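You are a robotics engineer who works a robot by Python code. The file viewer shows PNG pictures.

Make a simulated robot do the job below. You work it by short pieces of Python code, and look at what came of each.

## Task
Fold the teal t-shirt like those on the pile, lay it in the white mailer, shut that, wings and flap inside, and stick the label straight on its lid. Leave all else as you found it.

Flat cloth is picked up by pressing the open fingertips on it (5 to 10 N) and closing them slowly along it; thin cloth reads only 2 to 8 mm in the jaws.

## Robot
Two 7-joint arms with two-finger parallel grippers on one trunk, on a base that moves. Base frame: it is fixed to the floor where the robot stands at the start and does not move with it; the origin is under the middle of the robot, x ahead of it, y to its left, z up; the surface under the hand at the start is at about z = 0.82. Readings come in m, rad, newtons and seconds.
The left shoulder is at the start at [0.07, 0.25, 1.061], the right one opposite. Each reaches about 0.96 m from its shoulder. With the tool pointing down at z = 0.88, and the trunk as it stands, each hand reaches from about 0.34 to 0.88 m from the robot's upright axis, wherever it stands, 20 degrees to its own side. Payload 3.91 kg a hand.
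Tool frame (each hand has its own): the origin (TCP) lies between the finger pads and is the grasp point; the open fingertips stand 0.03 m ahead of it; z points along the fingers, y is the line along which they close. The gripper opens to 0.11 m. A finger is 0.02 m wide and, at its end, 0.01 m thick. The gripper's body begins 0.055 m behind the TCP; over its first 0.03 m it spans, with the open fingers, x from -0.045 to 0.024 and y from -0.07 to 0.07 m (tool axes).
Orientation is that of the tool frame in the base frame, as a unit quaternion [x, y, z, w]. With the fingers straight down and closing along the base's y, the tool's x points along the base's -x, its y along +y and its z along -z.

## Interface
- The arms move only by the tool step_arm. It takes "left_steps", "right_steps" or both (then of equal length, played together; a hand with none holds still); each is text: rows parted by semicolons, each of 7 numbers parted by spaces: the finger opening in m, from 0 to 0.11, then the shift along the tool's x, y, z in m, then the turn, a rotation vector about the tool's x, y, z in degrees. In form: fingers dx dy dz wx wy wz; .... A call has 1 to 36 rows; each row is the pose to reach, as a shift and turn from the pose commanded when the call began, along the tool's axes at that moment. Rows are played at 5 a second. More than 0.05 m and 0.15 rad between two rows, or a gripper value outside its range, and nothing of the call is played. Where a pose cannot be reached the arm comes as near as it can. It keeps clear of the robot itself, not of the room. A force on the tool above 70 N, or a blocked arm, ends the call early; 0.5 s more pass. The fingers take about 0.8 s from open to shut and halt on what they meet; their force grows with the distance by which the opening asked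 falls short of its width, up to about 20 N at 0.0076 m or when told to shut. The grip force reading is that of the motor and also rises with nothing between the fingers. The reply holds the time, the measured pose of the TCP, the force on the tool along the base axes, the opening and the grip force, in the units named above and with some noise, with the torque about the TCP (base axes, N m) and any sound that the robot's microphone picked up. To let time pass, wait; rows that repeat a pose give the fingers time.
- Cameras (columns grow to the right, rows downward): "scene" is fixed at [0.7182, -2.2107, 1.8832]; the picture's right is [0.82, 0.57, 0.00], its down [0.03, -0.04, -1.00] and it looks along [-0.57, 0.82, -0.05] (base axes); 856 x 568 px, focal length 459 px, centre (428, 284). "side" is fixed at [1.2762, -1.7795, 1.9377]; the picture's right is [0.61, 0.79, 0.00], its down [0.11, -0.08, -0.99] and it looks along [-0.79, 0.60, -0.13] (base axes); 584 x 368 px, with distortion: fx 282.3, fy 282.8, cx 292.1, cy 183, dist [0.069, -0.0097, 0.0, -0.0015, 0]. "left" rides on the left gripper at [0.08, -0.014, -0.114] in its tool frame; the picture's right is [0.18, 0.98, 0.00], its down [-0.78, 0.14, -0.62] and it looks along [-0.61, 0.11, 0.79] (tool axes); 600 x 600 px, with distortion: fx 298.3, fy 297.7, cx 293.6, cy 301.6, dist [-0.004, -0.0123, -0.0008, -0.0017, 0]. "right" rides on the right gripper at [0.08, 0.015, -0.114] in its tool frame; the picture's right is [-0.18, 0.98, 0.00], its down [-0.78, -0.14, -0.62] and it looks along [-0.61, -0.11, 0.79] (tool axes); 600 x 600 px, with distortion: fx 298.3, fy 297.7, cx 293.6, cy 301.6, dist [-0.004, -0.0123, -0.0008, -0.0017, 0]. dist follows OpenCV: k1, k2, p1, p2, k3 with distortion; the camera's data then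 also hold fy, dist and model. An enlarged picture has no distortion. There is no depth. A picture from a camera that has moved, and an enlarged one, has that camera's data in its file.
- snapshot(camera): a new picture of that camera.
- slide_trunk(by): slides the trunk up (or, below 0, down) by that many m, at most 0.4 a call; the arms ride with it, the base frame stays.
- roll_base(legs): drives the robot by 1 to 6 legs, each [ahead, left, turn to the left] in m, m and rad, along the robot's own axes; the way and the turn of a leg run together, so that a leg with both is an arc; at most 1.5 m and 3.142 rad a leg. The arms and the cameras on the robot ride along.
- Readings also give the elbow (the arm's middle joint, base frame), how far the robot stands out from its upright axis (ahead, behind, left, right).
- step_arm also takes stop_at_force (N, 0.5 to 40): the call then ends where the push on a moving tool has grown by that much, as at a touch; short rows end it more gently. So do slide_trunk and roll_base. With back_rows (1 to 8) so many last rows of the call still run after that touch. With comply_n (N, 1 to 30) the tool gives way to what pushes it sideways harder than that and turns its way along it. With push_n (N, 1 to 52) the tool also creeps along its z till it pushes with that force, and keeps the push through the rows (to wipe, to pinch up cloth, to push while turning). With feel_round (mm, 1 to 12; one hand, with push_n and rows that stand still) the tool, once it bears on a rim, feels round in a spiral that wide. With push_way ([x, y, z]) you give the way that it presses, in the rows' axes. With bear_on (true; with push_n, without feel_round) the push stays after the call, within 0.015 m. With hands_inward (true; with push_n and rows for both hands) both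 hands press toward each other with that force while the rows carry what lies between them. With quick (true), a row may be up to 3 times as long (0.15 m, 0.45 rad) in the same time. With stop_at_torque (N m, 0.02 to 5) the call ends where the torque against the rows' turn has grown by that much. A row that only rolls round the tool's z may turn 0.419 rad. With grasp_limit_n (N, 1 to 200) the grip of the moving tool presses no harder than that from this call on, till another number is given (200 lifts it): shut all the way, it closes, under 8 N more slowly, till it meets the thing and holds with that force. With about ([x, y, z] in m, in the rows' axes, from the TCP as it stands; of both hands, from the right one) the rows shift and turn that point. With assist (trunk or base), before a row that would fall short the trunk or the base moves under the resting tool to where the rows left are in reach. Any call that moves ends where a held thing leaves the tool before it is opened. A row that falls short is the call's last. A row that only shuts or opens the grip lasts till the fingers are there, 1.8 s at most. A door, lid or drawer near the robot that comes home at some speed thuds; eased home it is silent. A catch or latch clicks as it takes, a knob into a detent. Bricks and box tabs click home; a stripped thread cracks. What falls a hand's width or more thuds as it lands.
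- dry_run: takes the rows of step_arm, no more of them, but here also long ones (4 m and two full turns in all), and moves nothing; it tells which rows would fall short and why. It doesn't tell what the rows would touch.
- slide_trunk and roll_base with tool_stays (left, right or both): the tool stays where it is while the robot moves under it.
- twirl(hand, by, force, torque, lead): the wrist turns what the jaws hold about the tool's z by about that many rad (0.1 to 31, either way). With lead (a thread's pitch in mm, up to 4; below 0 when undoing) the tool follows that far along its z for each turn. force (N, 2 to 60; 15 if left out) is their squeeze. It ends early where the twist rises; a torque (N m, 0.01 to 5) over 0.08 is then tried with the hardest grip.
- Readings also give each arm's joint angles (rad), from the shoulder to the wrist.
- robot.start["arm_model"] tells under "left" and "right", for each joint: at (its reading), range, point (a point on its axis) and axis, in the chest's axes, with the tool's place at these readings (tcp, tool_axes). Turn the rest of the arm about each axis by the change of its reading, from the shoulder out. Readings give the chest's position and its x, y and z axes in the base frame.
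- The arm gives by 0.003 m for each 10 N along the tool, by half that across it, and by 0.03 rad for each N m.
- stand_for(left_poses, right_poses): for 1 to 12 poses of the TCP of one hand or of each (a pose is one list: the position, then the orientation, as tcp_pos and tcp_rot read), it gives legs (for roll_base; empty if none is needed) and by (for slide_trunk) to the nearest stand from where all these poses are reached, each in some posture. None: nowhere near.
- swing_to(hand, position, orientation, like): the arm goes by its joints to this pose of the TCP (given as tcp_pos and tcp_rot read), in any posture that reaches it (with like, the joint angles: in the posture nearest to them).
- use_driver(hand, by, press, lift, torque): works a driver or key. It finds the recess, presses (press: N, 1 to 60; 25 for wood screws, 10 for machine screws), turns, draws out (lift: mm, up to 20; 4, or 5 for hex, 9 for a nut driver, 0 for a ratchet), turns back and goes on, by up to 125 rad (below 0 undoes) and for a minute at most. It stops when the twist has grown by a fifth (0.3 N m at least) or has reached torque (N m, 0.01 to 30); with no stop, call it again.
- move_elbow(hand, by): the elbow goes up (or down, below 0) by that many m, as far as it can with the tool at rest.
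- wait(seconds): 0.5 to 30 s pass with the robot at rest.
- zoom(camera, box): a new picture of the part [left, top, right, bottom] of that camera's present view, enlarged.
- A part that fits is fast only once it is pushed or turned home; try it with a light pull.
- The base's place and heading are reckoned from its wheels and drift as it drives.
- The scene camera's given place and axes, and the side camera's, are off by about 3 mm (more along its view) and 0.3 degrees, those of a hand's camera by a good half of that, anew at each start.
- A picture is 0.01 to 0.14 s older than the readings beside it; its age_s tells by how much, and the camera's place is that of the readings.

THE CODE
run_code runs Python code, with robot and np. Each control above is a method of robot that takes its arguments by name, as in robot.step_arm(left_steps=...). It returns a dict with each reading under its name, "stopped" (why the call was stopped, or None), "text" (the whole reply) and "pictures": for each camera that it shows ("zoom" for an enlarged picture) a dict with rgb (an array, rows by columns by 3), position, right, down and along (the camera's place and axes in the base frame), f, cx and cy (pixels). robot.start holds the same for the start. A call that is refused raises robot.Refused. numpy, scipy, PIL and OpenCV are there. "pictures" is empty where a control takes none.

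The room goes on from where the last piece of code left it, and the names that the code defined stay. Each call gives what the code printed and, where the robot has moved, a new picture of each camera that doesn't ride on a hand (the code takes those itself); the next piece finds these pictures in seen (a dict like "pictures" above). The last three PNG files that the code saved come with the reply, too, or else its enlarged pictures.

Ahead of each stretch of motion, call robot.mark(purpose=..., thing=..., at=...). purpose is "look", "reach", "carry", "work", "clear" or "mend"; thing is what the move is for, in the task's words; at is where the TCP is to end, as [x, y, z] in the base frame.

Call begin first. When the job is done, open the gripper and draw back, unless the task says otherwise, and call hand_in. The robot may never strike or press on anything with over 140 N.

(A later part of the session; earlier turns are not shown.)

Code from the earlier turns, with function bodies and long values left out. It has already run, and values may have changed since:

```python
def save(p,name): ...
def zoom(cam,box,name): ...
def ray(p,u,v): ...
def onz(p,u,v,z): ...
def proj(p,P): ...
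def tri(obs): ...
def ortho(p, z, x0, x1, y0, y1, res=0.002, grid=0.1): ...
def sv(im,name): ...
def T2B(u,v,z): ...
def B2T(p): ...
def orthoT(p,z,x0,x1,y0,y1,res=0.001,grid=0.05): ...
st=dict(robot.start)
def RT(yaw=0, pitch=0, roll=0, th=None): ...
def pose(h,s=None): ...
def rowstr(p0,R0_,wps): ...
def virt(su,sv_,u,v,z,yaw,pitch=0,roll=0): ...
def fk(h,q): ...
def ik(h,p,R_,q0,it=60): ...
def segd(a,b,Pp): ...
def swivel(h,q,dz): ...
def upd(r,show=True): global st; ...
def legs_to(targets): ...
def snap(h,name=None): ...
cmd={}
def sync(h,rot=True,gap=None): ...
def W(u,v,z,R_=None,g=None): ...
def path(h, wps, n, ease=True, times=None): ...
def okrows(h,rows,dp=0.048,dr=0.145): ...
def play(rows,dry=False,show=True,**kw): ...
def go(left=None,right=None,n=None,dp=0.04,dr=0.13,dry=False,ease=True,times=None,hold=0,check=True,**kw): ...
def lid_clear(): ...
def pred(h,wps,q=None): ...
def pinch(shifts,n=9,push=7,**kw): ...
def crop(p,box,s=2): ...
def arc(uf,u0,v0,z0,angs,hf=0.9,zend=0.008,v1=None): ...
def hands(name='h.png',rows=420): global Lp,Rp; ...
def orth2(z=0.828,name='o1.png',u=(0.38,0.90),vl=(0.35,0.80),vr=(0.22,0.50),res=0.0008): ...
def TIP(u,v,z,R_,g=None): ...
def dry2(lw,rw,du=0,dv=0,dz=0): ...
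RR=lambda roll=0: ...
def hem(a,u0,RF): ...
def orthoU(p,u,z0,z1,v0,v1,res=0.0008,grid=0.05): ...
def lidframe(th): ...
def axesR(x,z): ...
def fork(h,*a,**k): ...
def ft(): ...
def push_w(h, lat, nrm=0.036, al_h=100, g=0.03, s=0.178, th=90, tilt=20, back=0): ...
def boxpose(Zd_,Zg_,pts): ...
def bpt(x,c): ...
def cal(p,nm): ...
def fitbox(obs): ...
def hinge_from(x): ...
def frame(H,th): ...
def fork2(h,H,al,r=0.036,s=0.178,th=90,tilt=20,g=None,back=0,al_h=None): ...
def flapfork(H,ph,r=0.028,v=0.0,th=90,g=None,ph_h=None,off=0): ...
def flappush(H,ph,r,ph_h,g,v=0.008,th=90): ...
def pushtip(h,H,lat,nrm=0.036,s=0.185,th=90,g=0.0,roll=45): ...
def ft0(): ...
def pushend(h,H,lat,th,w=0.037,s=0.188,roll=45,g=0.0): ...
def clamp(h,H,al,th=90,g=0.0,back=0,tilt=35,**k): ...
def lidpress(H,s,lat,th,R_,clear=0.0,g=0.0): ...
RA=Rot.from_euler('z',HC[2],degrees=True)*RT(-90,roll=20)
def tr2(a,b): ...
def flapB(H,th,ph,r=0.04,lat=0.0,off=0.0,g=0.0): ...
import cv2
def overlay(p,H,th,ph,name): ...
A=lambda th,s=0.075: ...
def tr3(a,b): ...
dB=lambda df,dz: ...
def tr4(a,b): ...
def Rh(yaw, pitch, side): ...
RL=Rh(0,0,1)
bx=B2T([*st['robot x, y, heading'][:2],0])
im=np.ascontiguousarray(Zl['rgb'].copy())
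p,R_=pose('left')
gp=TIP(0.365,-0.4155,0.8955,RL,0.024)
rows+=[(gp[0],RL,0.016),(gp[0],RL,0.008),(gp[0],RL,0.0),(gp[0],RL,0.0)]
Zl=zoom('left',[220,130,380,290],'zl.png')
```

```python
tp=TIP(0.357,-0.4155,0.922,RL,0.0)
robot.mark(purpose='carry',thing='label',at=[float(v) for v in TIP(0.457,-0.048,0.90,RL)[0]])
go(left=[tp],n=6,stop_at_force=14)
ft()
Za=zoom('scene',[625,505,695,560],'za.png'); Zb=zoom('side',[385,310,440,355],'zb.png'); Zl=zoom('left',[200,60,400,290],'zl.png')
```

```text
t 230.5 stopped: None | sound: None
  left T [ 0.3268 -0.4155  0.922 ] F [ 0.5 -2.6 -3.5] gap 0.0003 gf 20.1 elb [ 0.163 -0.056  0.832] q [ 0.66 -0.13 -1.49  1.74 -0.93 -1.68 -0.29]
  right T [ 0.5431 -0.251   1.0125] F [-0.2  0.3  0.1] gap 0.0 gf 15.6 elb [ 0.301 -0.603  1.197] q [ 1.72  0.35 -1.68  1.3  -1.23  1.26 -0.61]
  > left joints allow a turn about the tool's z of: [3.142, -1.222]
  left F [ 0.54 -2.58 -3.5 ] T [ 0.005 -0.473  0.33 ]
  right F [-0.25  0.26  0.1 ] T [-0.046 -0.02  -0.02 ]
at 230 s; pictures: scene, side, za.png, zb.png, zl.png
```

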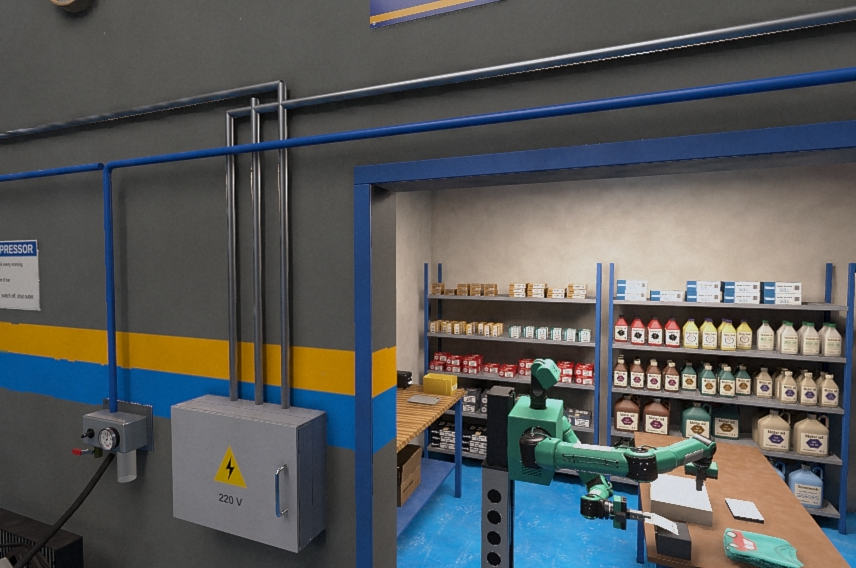

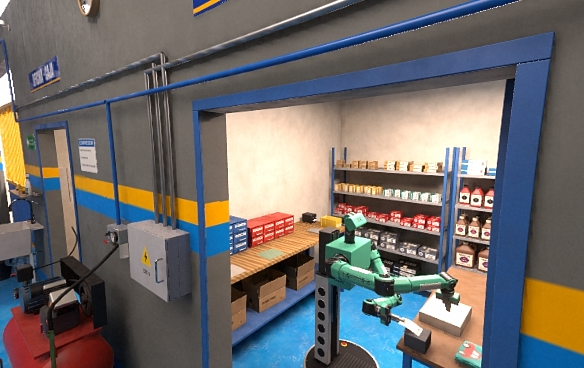

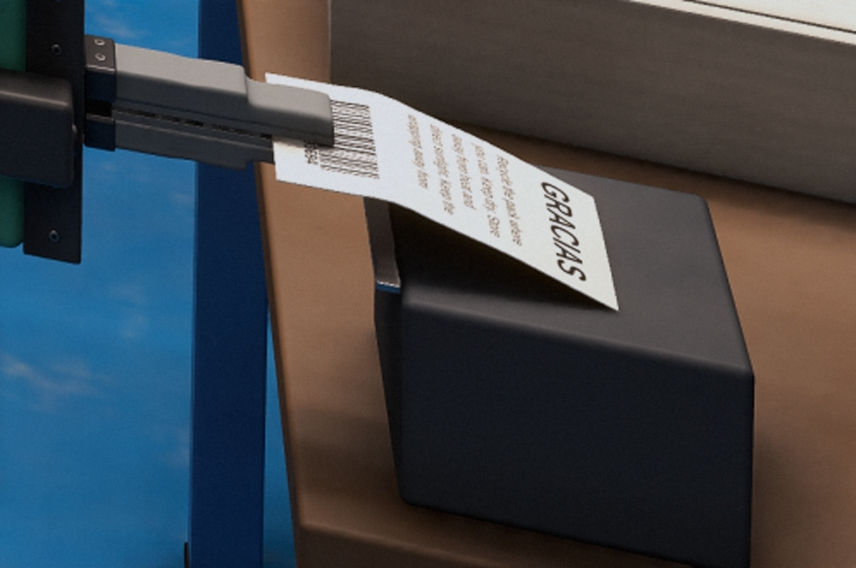

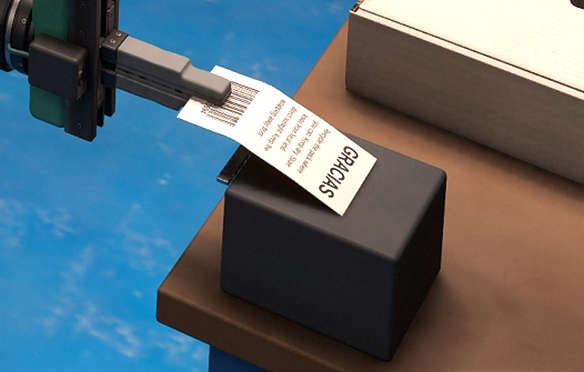

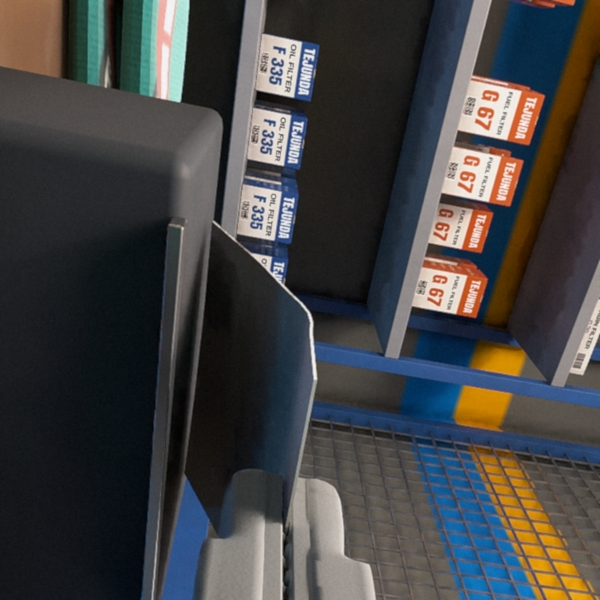

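```python
RP=Rh(-3,0,1)
lw=[TIP(0.352,-0.408,0.962,RL,0.0),TIP(0.36,-0.33,0.978,RL,0.0),TIP(0.42,-0.12,0.972,RP,0.0),TIP(0.452,-0.0485,0.958,RP,0.0)]
rw=[TIP(0.544,-0.24,0.99,RA,0.0),TIP(0.55,-0.22,0.995,RA,0.0),TIP(0.555,-0.15,0.99,RA,0.0),TIP(0.545,-0.125,0.975,RA,0.0)]
go(left=lw,right=rw,n=18,times=[0.2,0.4,0.78,1],dp=0.04)
ft()
hands('h.png',rows=600)
Zd2=zoom('scene',[635,465,725,535],'zd.png');Zg2=zoom('side',[405,290,480,345],'zg.png')
```

```text
t 235.5 stopped: None | sound: None
  left T [ 0.4223 -0.0477  0.957 ] F [ 0.8 -2.3 -3.3] gap 0.0003 gf 20.7 elb [0.097 0.307 0.933] q [ 0.68  0.86 -1.16  2.27 -0.58 -1.2  -0.11]
  right T [ 0.5448 -0.1348  1.0038] F [-0.3  0.1  0. ] gap 0.0 gf 15.2 elb [ 0.32  -0.501  1.192] q [ 1.7   0.1  -1.68  1.1  -1.24  1.24 -0.56]
  > left joints allow a turn about the tool's z of: [3.665, -4.363]
  > right joints allow a turn about the tool's z of: [4.014, -2.443]
  left F [ 0.8  -2.34 -3.3 ] T [-0.017 -0.437  0.29 ]
  right F [-0.29  0.07  0.  ] T [-0.016 -0.027 -0.02 ]
at 235 s; pictures: scene, side, h.png, zd.png, zg.png
```

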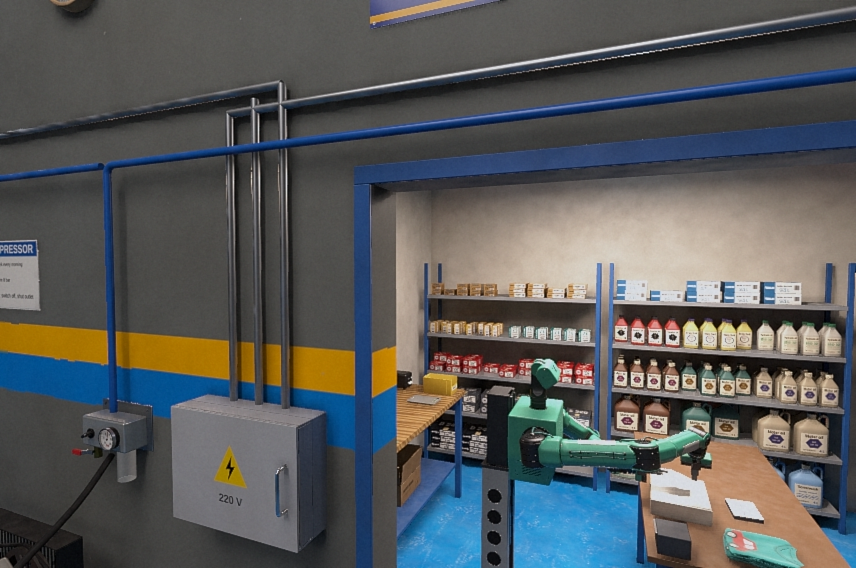

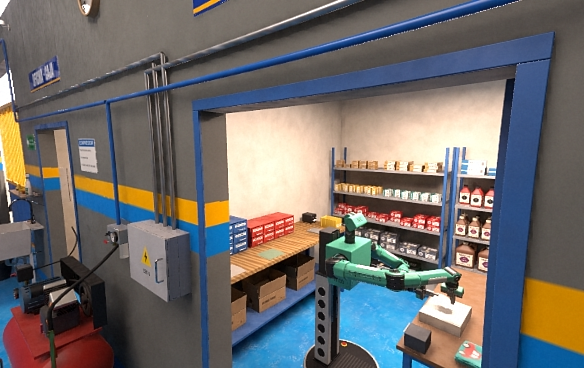

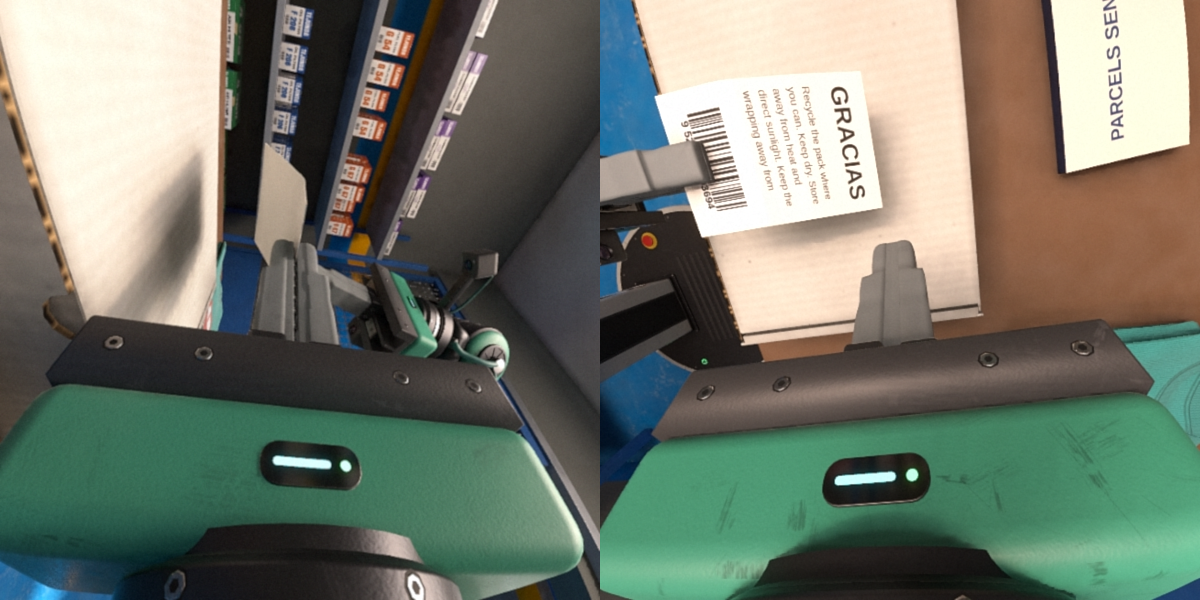

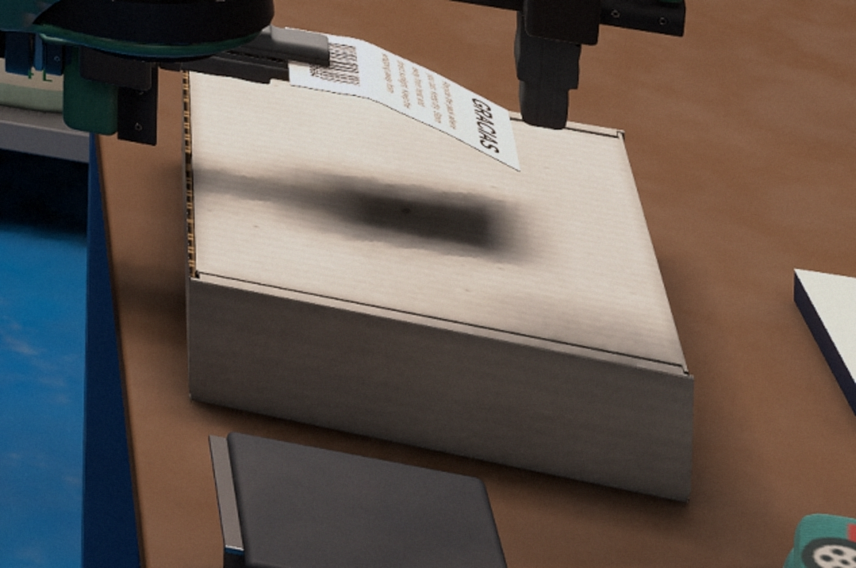

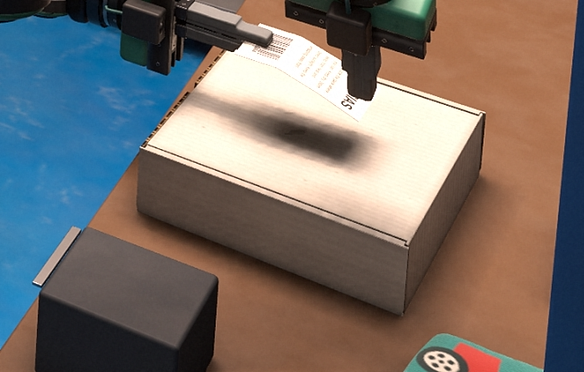

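```python
for nm,a,b in [('NR',(289,81),(236,54)),('FR',(520,171),(360,122)),('kinkR',(366,96),(283,68)),('FRt',(189,277),(139,149)),('BRt',(693,377),(409,247)),('BLt',(624,130),(485,113))]:
    r=tr2(a,b); print(nm,B2T(r[0]),round(r[1][0],4))
Zr=zoom('right',[20,0,420,400],'zr.png')
sv(orthoT(Rp,0.8835,0.36,0.64,-0.22,0.08,0.0004),'or.png')
```

```text
NR [ 0.4285 -0.0858  0.9536] 0.0015
FR [ 0.538  -0.0938  0.9284] 0.0004
kinkR [ 0.4671 -0.0727  0.947 ] 0.0009
FRt [ 0.3738 -0.1888  0.8833] 0.0017
BRt [ 0.5998 -0.2001  0.8845] 0.0008
BLt [0.6146 0.0795 0.8871] 0.0004
at 235 s; pictures: zr.png, or.png
```

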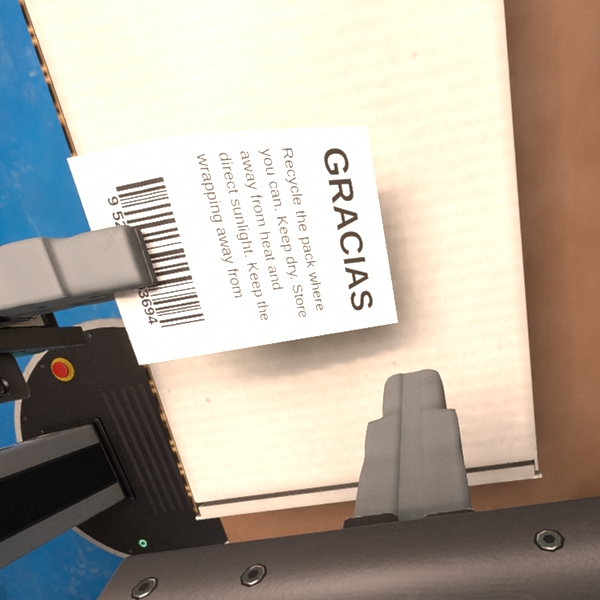

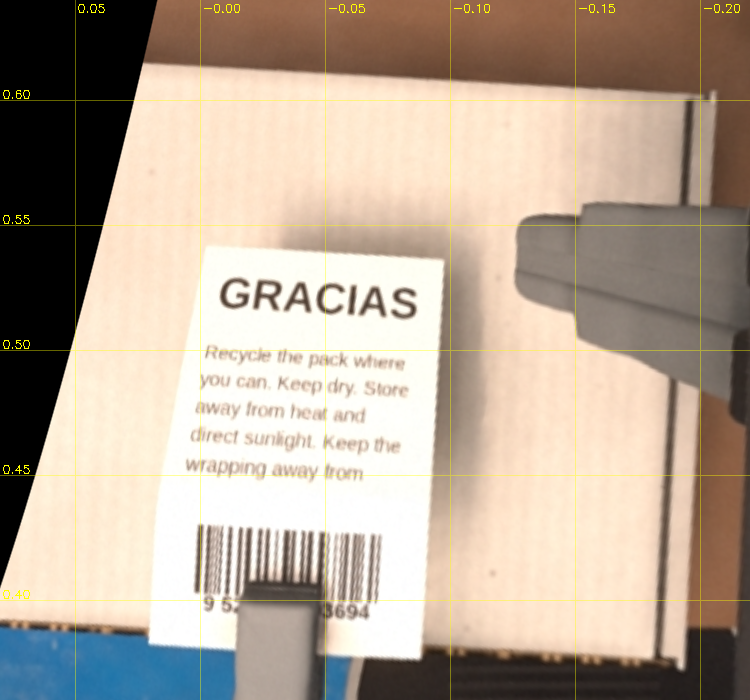

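```python
RP2=Rh(-3,12,1)
lw=[TIP(0.4555,-0.0487,0.925,Rh(-3,5,1),0.0),TIP(0.457,-0.0488,0.9005,RP2,0.0)]
rw=[TIP(0.538,-0.085,0.962,RA,0.0),TIP(0.533,-0.055,0.915,RA,0.0)]
robot.mark(purpose='carry',thing='label',at=[float(v) for v in lw[-1][0]])
go(left=lw,right=rw,n=10,times=[0.5,1])
ft()
hands('h.png',rows=600)
Zd2=zoom('scene',[645,475,715,520],'zd.png');Zg2=zoom('side',[415,292,475,332],'zg.png')
```

```text
t 238.1 stopped: None | sound: None
  left T [ 0.4285 -0.0481  0.9065] F [ 0.4 -2.4 -3.4] gap 0.0003 gf 20.7 elb [0.101 0.304 0.933] q [ 0.69  0.85 -1.19  2.22 -0.38 -1.2  -0.16]
  right T [ 0.5329 -0.0654  0.9431] F [-0.2  0.2 -0.1] gap 0.0 gf 15.6 elb [ 0.32  -0.439  1.157] q [ 1.62 -0.06 -1.71  0.98 -1.28  1.17 -0.53]
  > left joints allow a turn about the tool's z of: [3.665, -3.84]
  > right joints allow a turn about the tool's z of: [3.665, -2.443]
  left F [ 0.37 -2.44 -3.4 ] T [ 0.043 -0.441  0.3  ]
  right F [-0.15  0.24 -0.1 ] T [-0.034 -0.013 -0.01 ]
at 238 s; pictures: scene, side, h.png, zd.png, zg.png
```

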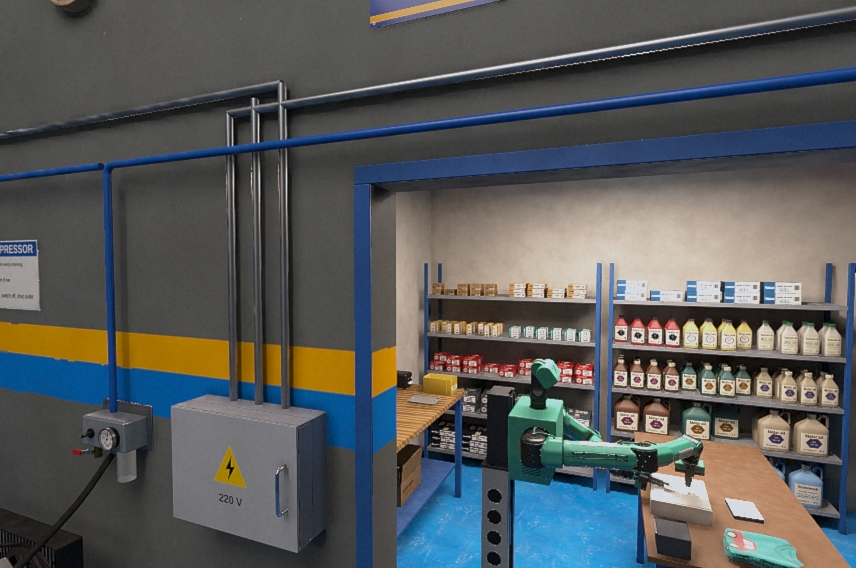

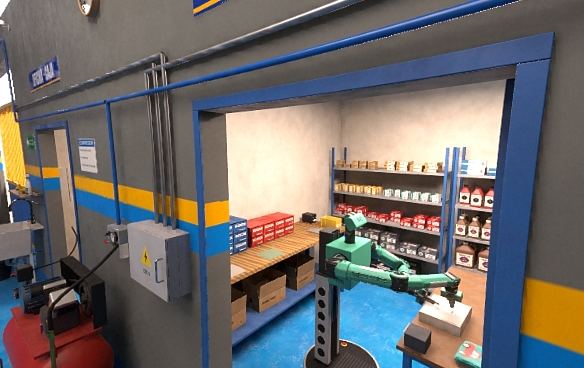

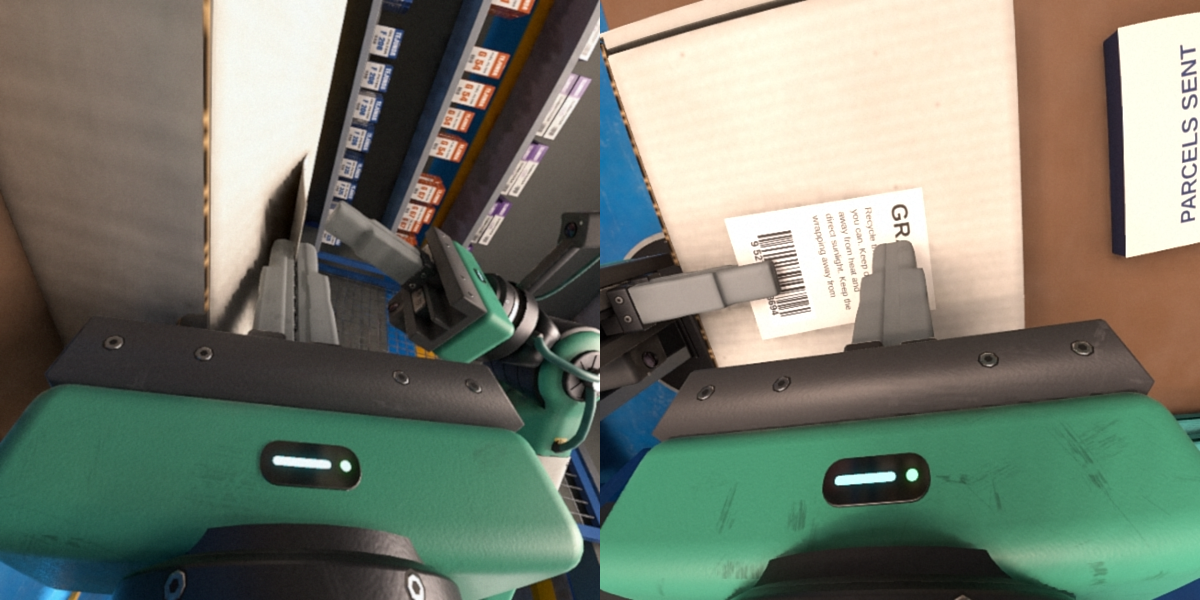

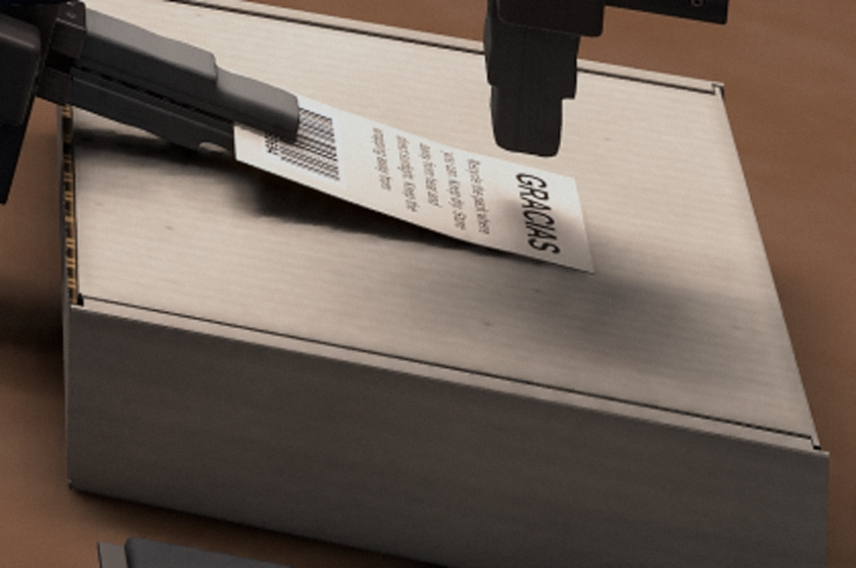

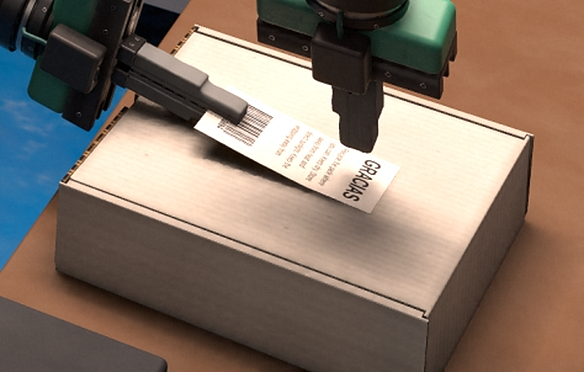

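```python
sv(orthoT(Rp,0.8835,0.36,0.64,-0.14,0.11,0.0004),'or.png')
pw=[float(v) for v in RA.inv().apply([0,0,-1])]
tp=TIP(0.533,-0.0515,0.8925,RA,0.0)
robot.mark(purpose='work',thing='label',at=[float(v) for v in tp[0]])
go(right=[tp],n=4)
play({'right':[tp]*5},push_n=7,push_way=pw,bear_on=True)
ft()
Zd2=zoom('scene',[645,475,715,520],'zd.png');Zg2=zoom('side',[415,292,475,332],'zg.png')
```

```text
t 239.4 stopped: None | sound: None
  left T [ 0.4283 -0.048   0.9061] F [ 0.5 -2.3 -3.4] gap 0.0003 gf 20.5 elb [0.101 0.304 0.933] q [ 0.69  0.85 -1.19  2.22 -0.38 -1.2  -0.16]
  right T [ 0.5336 -0.0615  0.9208] F [-0.3  0.2 -0.1] gap 0.0 gf 15.5 elb [ 0.319 -0.432  1.144] q [ 1.58 -0.08 -1.72  0.96 -1.3   1.15 -0.54]
  > right joints allow a turn about the tool's z of: [3.665, -2.443]
t 240.8 stopped: None | sound: None
  left T [ 0.4282 -0.0481  0.9062] F [-0.  -1.5 -3. ] gap 0.0003 gf 20.5 elb [0.101 0.304 0.933] q [ 0.69  0.85 -1.19  2.22 -0.38 -1.2  -0.15]
  right T [ 0.5331 -0.0614  0.9187] F [ 0.4 -1.1  7.3] gap 0.0 gf 16.1 elb [ 0.319 -0.432  1.143] q [ 1.58 -0.08 -1.72  0.96 -1.3   1.14 -0.54]
  > right joints allow a turn about the tool's z of: [3.665, -2.443]
  left F [-0.04 -1.53 -3.  ] T [-0.008 -0.398  0.29 ]
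  right F [ 0.36 -1.11  7.3 ] T [-0.058 -0.028 -0.02 ]
at 241 s; pictures: scene, side, or.png, zd.png, zg.png
```

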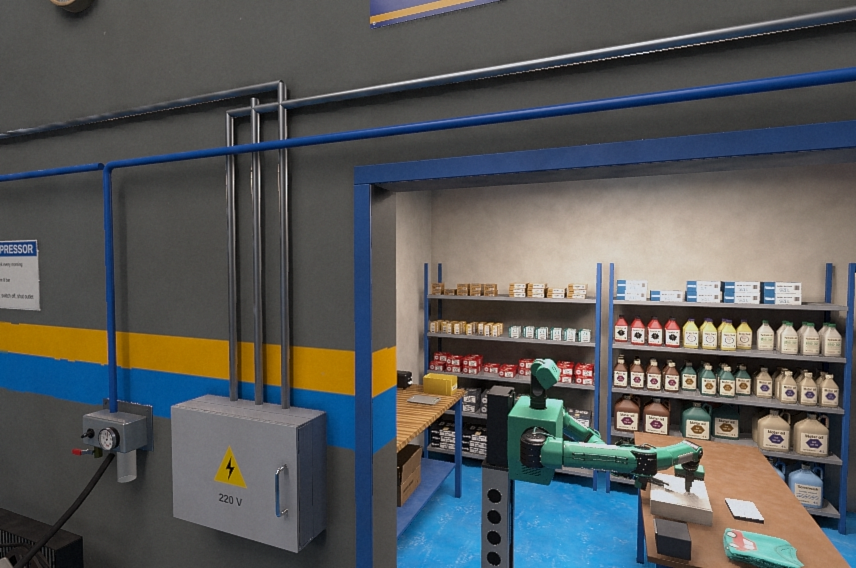

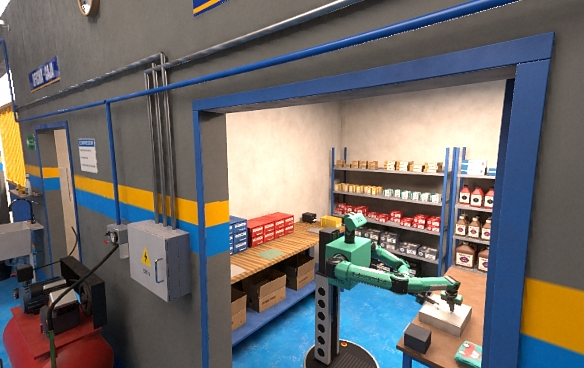

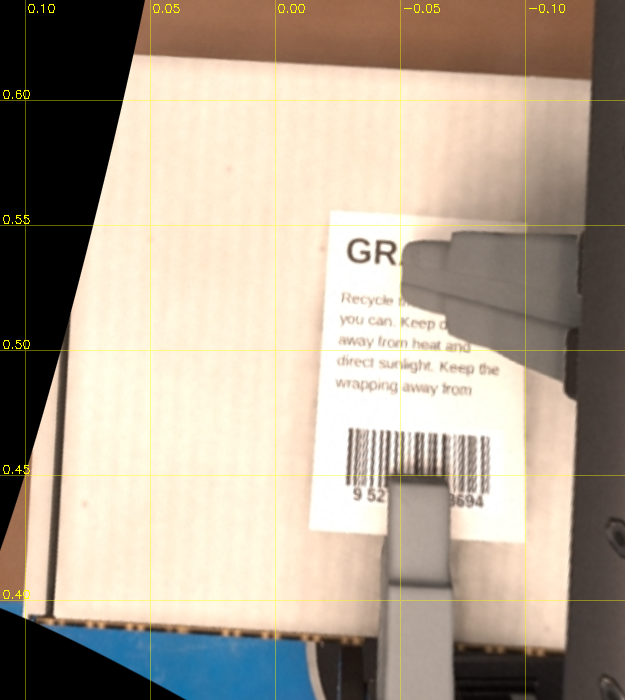

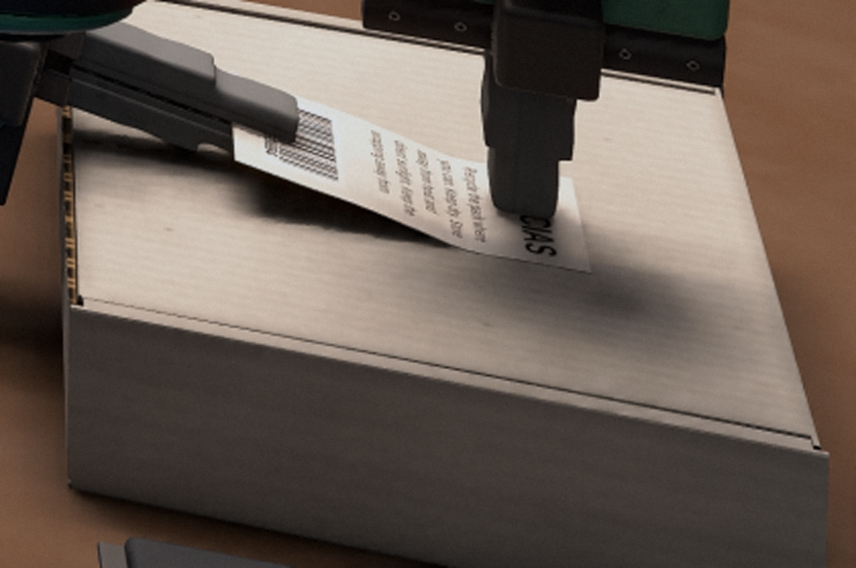

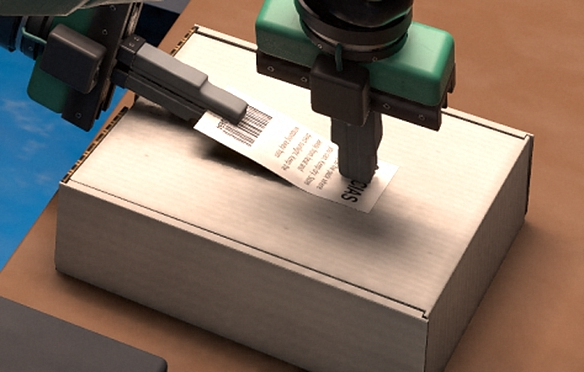

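```python
pl,Rl,_=cmd['left']; zt=Rl.apply([0,0,1]); yt=Rl.apply([0,1,0]); print(B2T(yt))
rows=[(pl+0.001*yt,Rl,0.007),(pl+0.003*yt,Rl,0.012),(pl+0.004*yt,Rl,0.014)]
cm=cmd['left']; cmd['left']=list(rows[-1])
endp=TIP(0.345,0.04,0.965,Rl,0.05)
rows+=path('left',[(pl+0.005*yt-0.032*zt,Rl,0.016),(pl+0.018*yt-0.07*zt+T2B(0,0.015,0),Rl,0.03),endp],11,times=[0.4,0.65,1])
cmd['left']=cm
t=play({'left':rows},dry=True)
if 'every row is in reach' in t:
    robot.mark(purpose='clear',thing='label',at=[float(v) for v in endp[0]])
    play({'left':rows})
ft()
hands('h.png',rows=600)
Zd2=zoom('scene',[645,475,715,520],'zd.png');Zg2=zoom('side',[415,292,475,332],'zg.png')
```

```text
[ 0.2076 -0.0109  0.9781]
dry: left hand would fall short: row 12, 13, 14 (row 12: joint 4 at its end (1 is at the shoulder); short by 0.01 m and 0.0 rad; the last pose is in reach with the trunk moved by 0.05 m; with assist the robot looks for a place from which the rows are in reach)
  left F [-0.04 -1.53 -3.  ] T [-0.008 -0.398  0.29 ]
  right F [ 0.36 -1.11  7.3 ] T [-0.058 -0.028 -0.02 ]
at 241 s; pictures: scene, side, h.png, zd.png, zg.png
```

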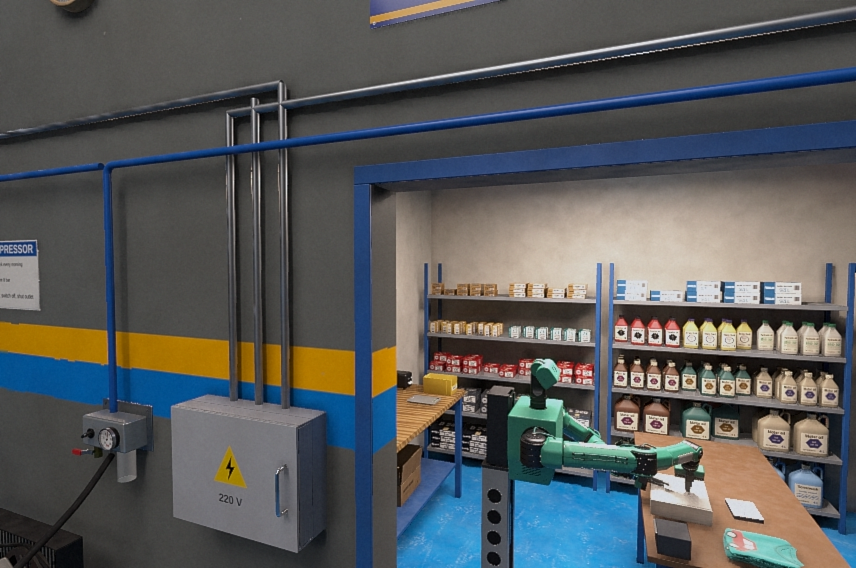

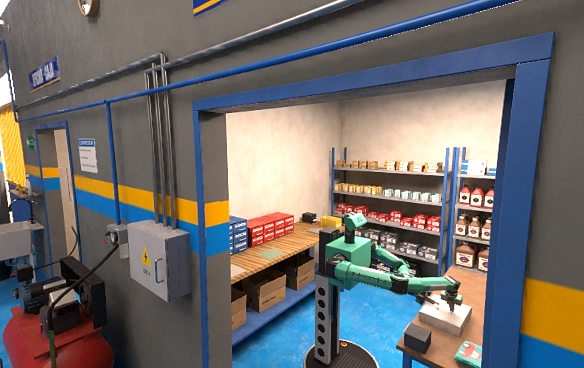

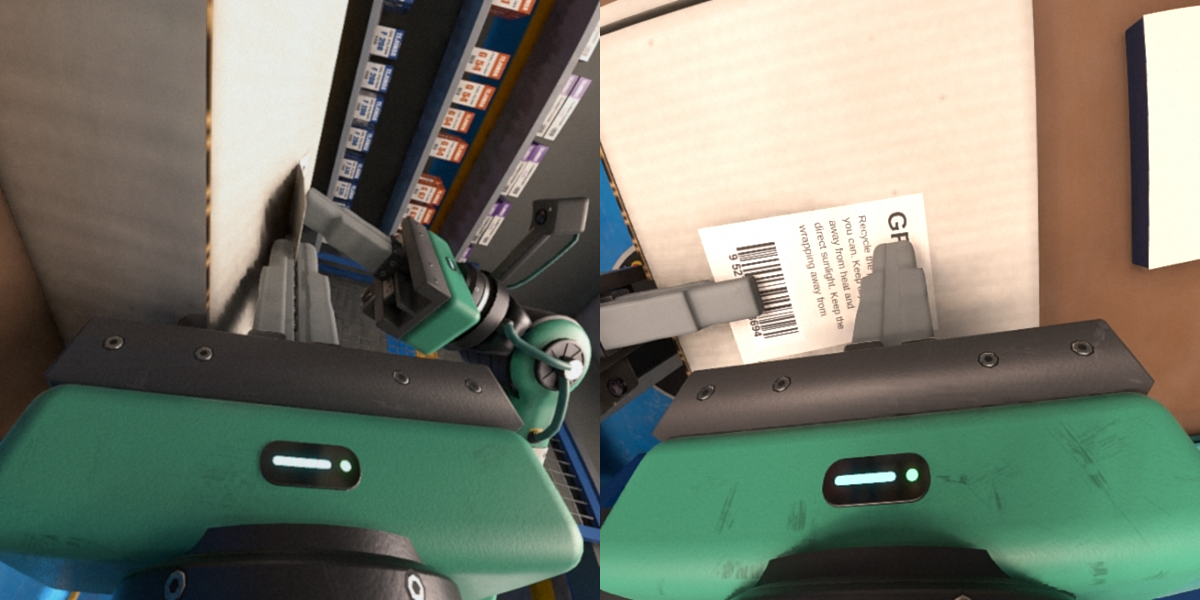

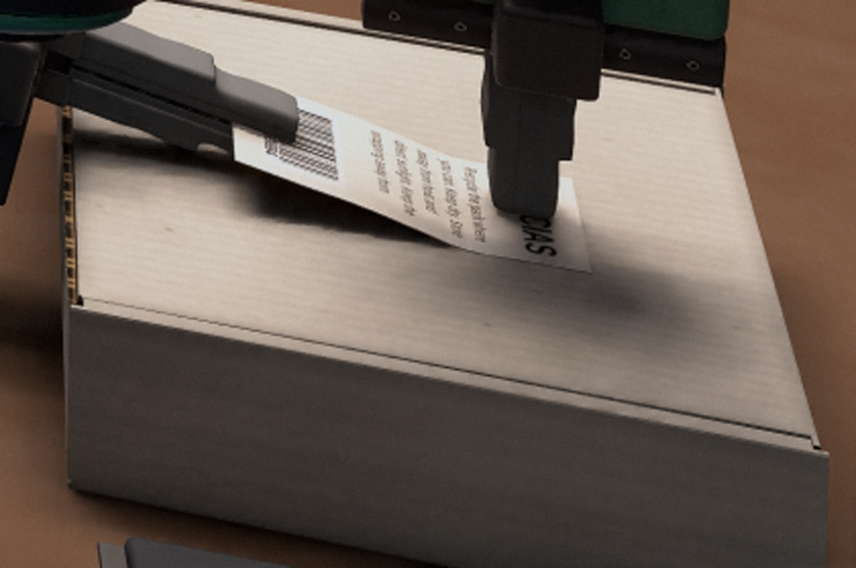

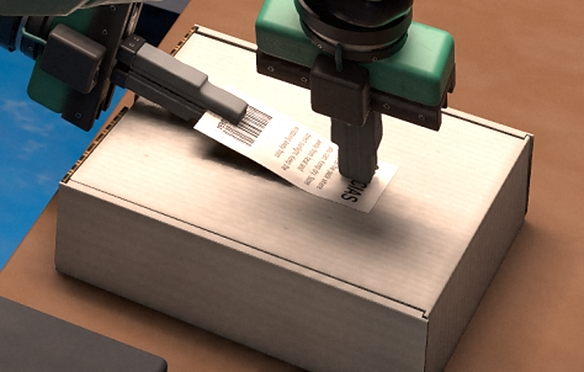

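```python
rows=[(pl+0.001*yt,Rl,0.007),(pl+0.003*yt,Rl,0.012),(pl+0.004*yt,Rl,0.014)]
cm=cmd['left']; cmd['left']=list(rows[-1])
endp=TIP(0.355,0.14,0.955,Rl,0.05)
rows+=path('left',[(pl+0.005*yt-0.032*zt,Rl,0.016),(pl+0.016*yt-0.062*zt+T2B(0,0.03,0),Rl,0.028),endp],13,times=[0.33,0.55,1])
cmd['left']=cm
t=play({'left':rows},dry=True)
if 'every row is in reach' in t and okrows('left',rows,0.048,0.14):
    robot.mark(purpose='clear',thing='label',at=[float(v) for v in endp[0]])
    play({'left':rows})
ft()
hands('h.png',rows=600)
Zd2=zoom('scene',[645,475,715,520],'zd.png');Zg2=zoom('side',[415,292,475,332],'zg.png')
```

```text
dry: every row is in reach
t 244.4 stopped: None | sound: None
  left T [0.3259 0.1416 0.9603] F [ 0.5 -2.1 -2.9] gap 0.0502 gf 0.0 elb [-0.076  0.415  1.148] q [ 0.5   1.62 -1.07  2.47 -0.5  -0.86  0.33]
  right T [ 0.5332 -0.0616  0.9177] F [-2.1 -1.4  6.5] gap 0.0 gf 15.3 elb [ 0.319 -0.431  1.142] q [ 1.58 -0.08 -1.72  0.95 -1.3   1.14 -0.55]
  > left joints allow a turn about the tool's z of: [3.316, -2.618]
  left F [ 0.46 -2.05 -2.9 ] T [ 0.037 -0.378  0.24 ]
  right F [-2.06 -1.38  6.5 ] T [-0.056  0.023 -0.03 ]
at 244 s; pictures: scene, side, h.png, zd.png, zg.png
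```

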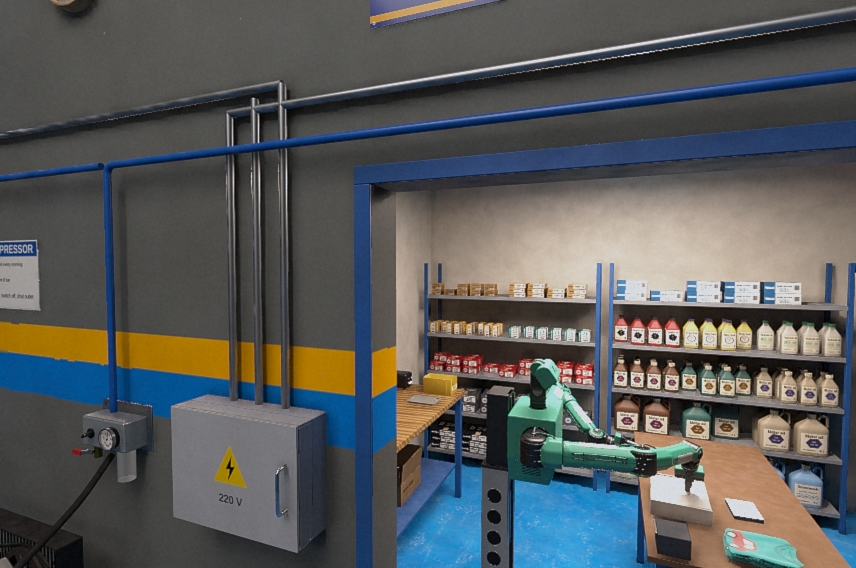

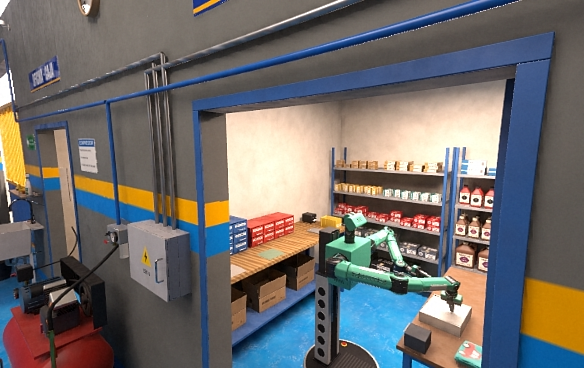

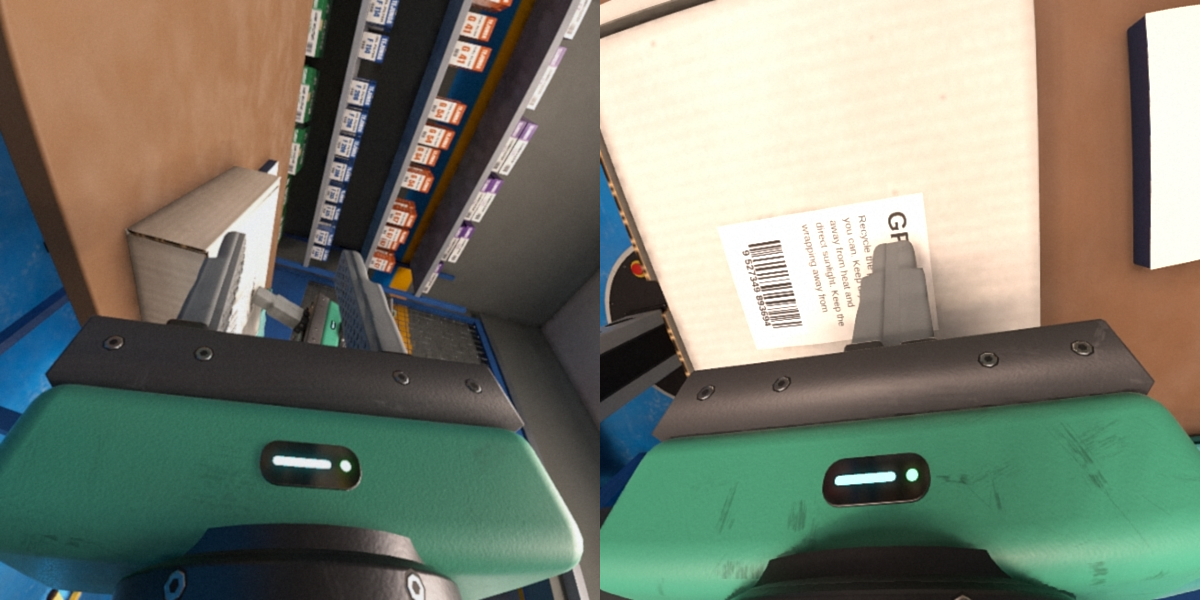

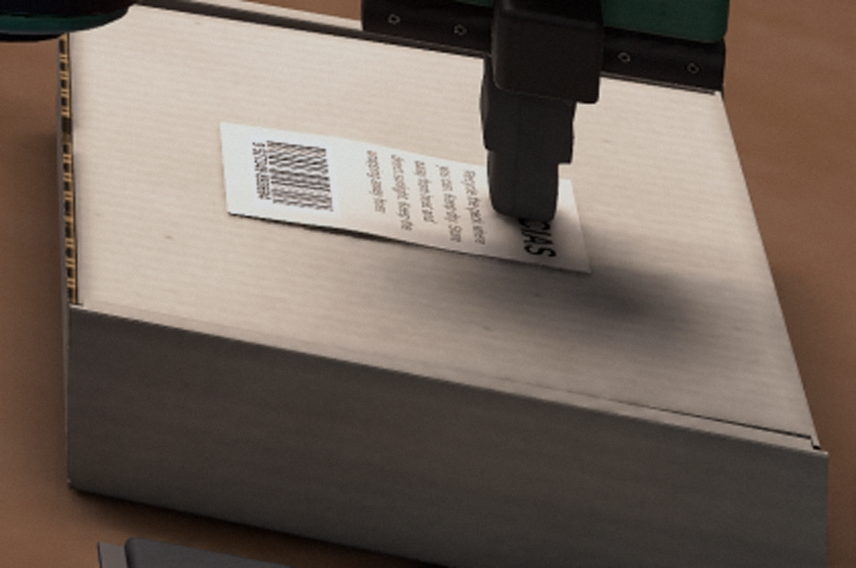

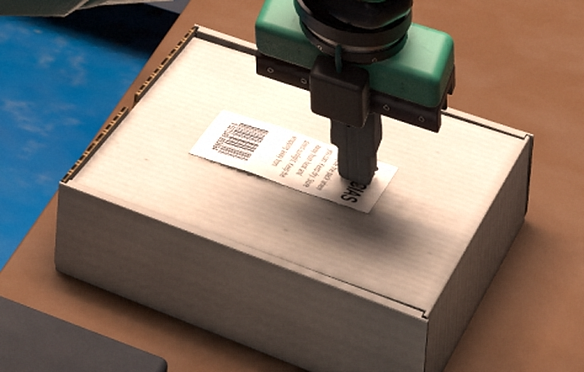

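```python
sync('right',rot=False)
for u0,u1,v1,z1 in((0.533,0.495,-0.049,0.8905),(0.495,0.457,-0.047,0.8895)):
    tp=TIP(u1,v1,z1,RA,0.0)
    robot.mark(purpose='work',thing='label',at=[float(v) for v in tp[0]])
    go(right=[TIP(u0-0.003,v1-0.002,0.897,RA,0.0),TIP(u1+0.004,v1,0.898,RA,0.0),tp],n=5,times=[0.25,0.7,1])
    play({'right':[tp]*5},push_n=6,push_way=pw)
    ft()
hands('h.png',rows=600)
Zd2=zoom('scene',[645,475,715,520],'zd.png');Zg2=zoom('side',[415,292,475,332],'zg.png')
```

```text
t 245.6 stopped: None | sound: None
  left T [0.3262 0.1416 0.9606] F [ 0.4 -2.  -3.1] gap 0.0502 gf 0.1 elb [-0.076  0.415  1.148] q [ 0.5   1.62 -1.07  2.47 -0.5  -0.86  0.33]
  right T [ 0.4949 -0.0589  0.9172] F [2.1 1.3 4.6] gap 0.0 gf 15.9 elb [ 0.322 -0.453  1.151] q [ 1.6  -0.02 -1.75  1.14 -1.34  1.09 -0.41]
  > right joints allow a turn about the tool's z of: [3.84, -2.443]
t 246.8 stopped: None | sound: None
  left T [0.326  0.1415 0.9603] F [ 0.3 -2.1 -3. ] gap 0.0502 gf 0.1 elb [-0.076  0.415  1.148] q [ 0.5   1.62 -1.07  2.47 -0.5  -0.86  0.33]
  right T [ 0.4948 -0.0589  0.9171] F [1.3 0.6 4.9] gap 0.0 gf 15.7 elb [ 0.322 -0.454  1.15 ] q [ 1.6  -0.02 -1.75  1.14 -1.34  1.09 -0.41]
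  > right joints allow a turn about the tool's z of: [3.84, -2.443]
  left F [ 0.34 -2.13 -3.  ] T [ 0.035 -0.387  0.26 ]
  right F [1.27 0.63 4.9 ] T [-0.025 -0.066 -0.03 ]
t 248.1 stopped: None | sound: None
  left T [0.3263 0.1416 0.9603] F [ 0.1 -2.1 -3.2] gap 0.0502 gf 0.0 elb [-0.076  0.415  1.148] q [ 0.5   1.62 -1.07  2.47 -0.5  -0.86  0.33]
  right T [ 0.456  -0.0574  0.9162] F [0.3 1.6 2.3] gap 0.0 gf 15.9 elb [ 0.323 -0.467  1.159] q [ 1.62  0.01 -1.76  1.29 -1.38  1.06 -0.28]
  > right joints allow a turn about the tool's z of: [3.84, -2.618]
t 249.2 stopped: None | sound: None
  left T [0.3261 0.1415 0.9603] F [ 0.2 -2.3 -3.2] gap 0.0502 gf 0.1 elb [-0.076  0.415  1.148] q [ 0.5   1.62 -1.07  2.47 -0.5  -0.86  0.33]
  right T [ 0.4559 -0.0575  0.9162] F [-0.9 -1.   5.3] gap 0.0 gf 15.3 elb [ 0.323 -0.467  1.158] q [ 1.62  0.01 -1.76  1.29 -1.38  1.06 -0.28]
  > right joints allow a turn about the tool's z of: [3.84, -2.618]
  left F [ 0.2 -2.3 -3.2] T [ 0.048 -0.421  0.29 ]
  right F [-0.85 -1.04  5.3 ] T [-0.067 -0.026 -0.01 ]
at 249 s; pictures: scene, side, h.png, zd.png, zg.png
```

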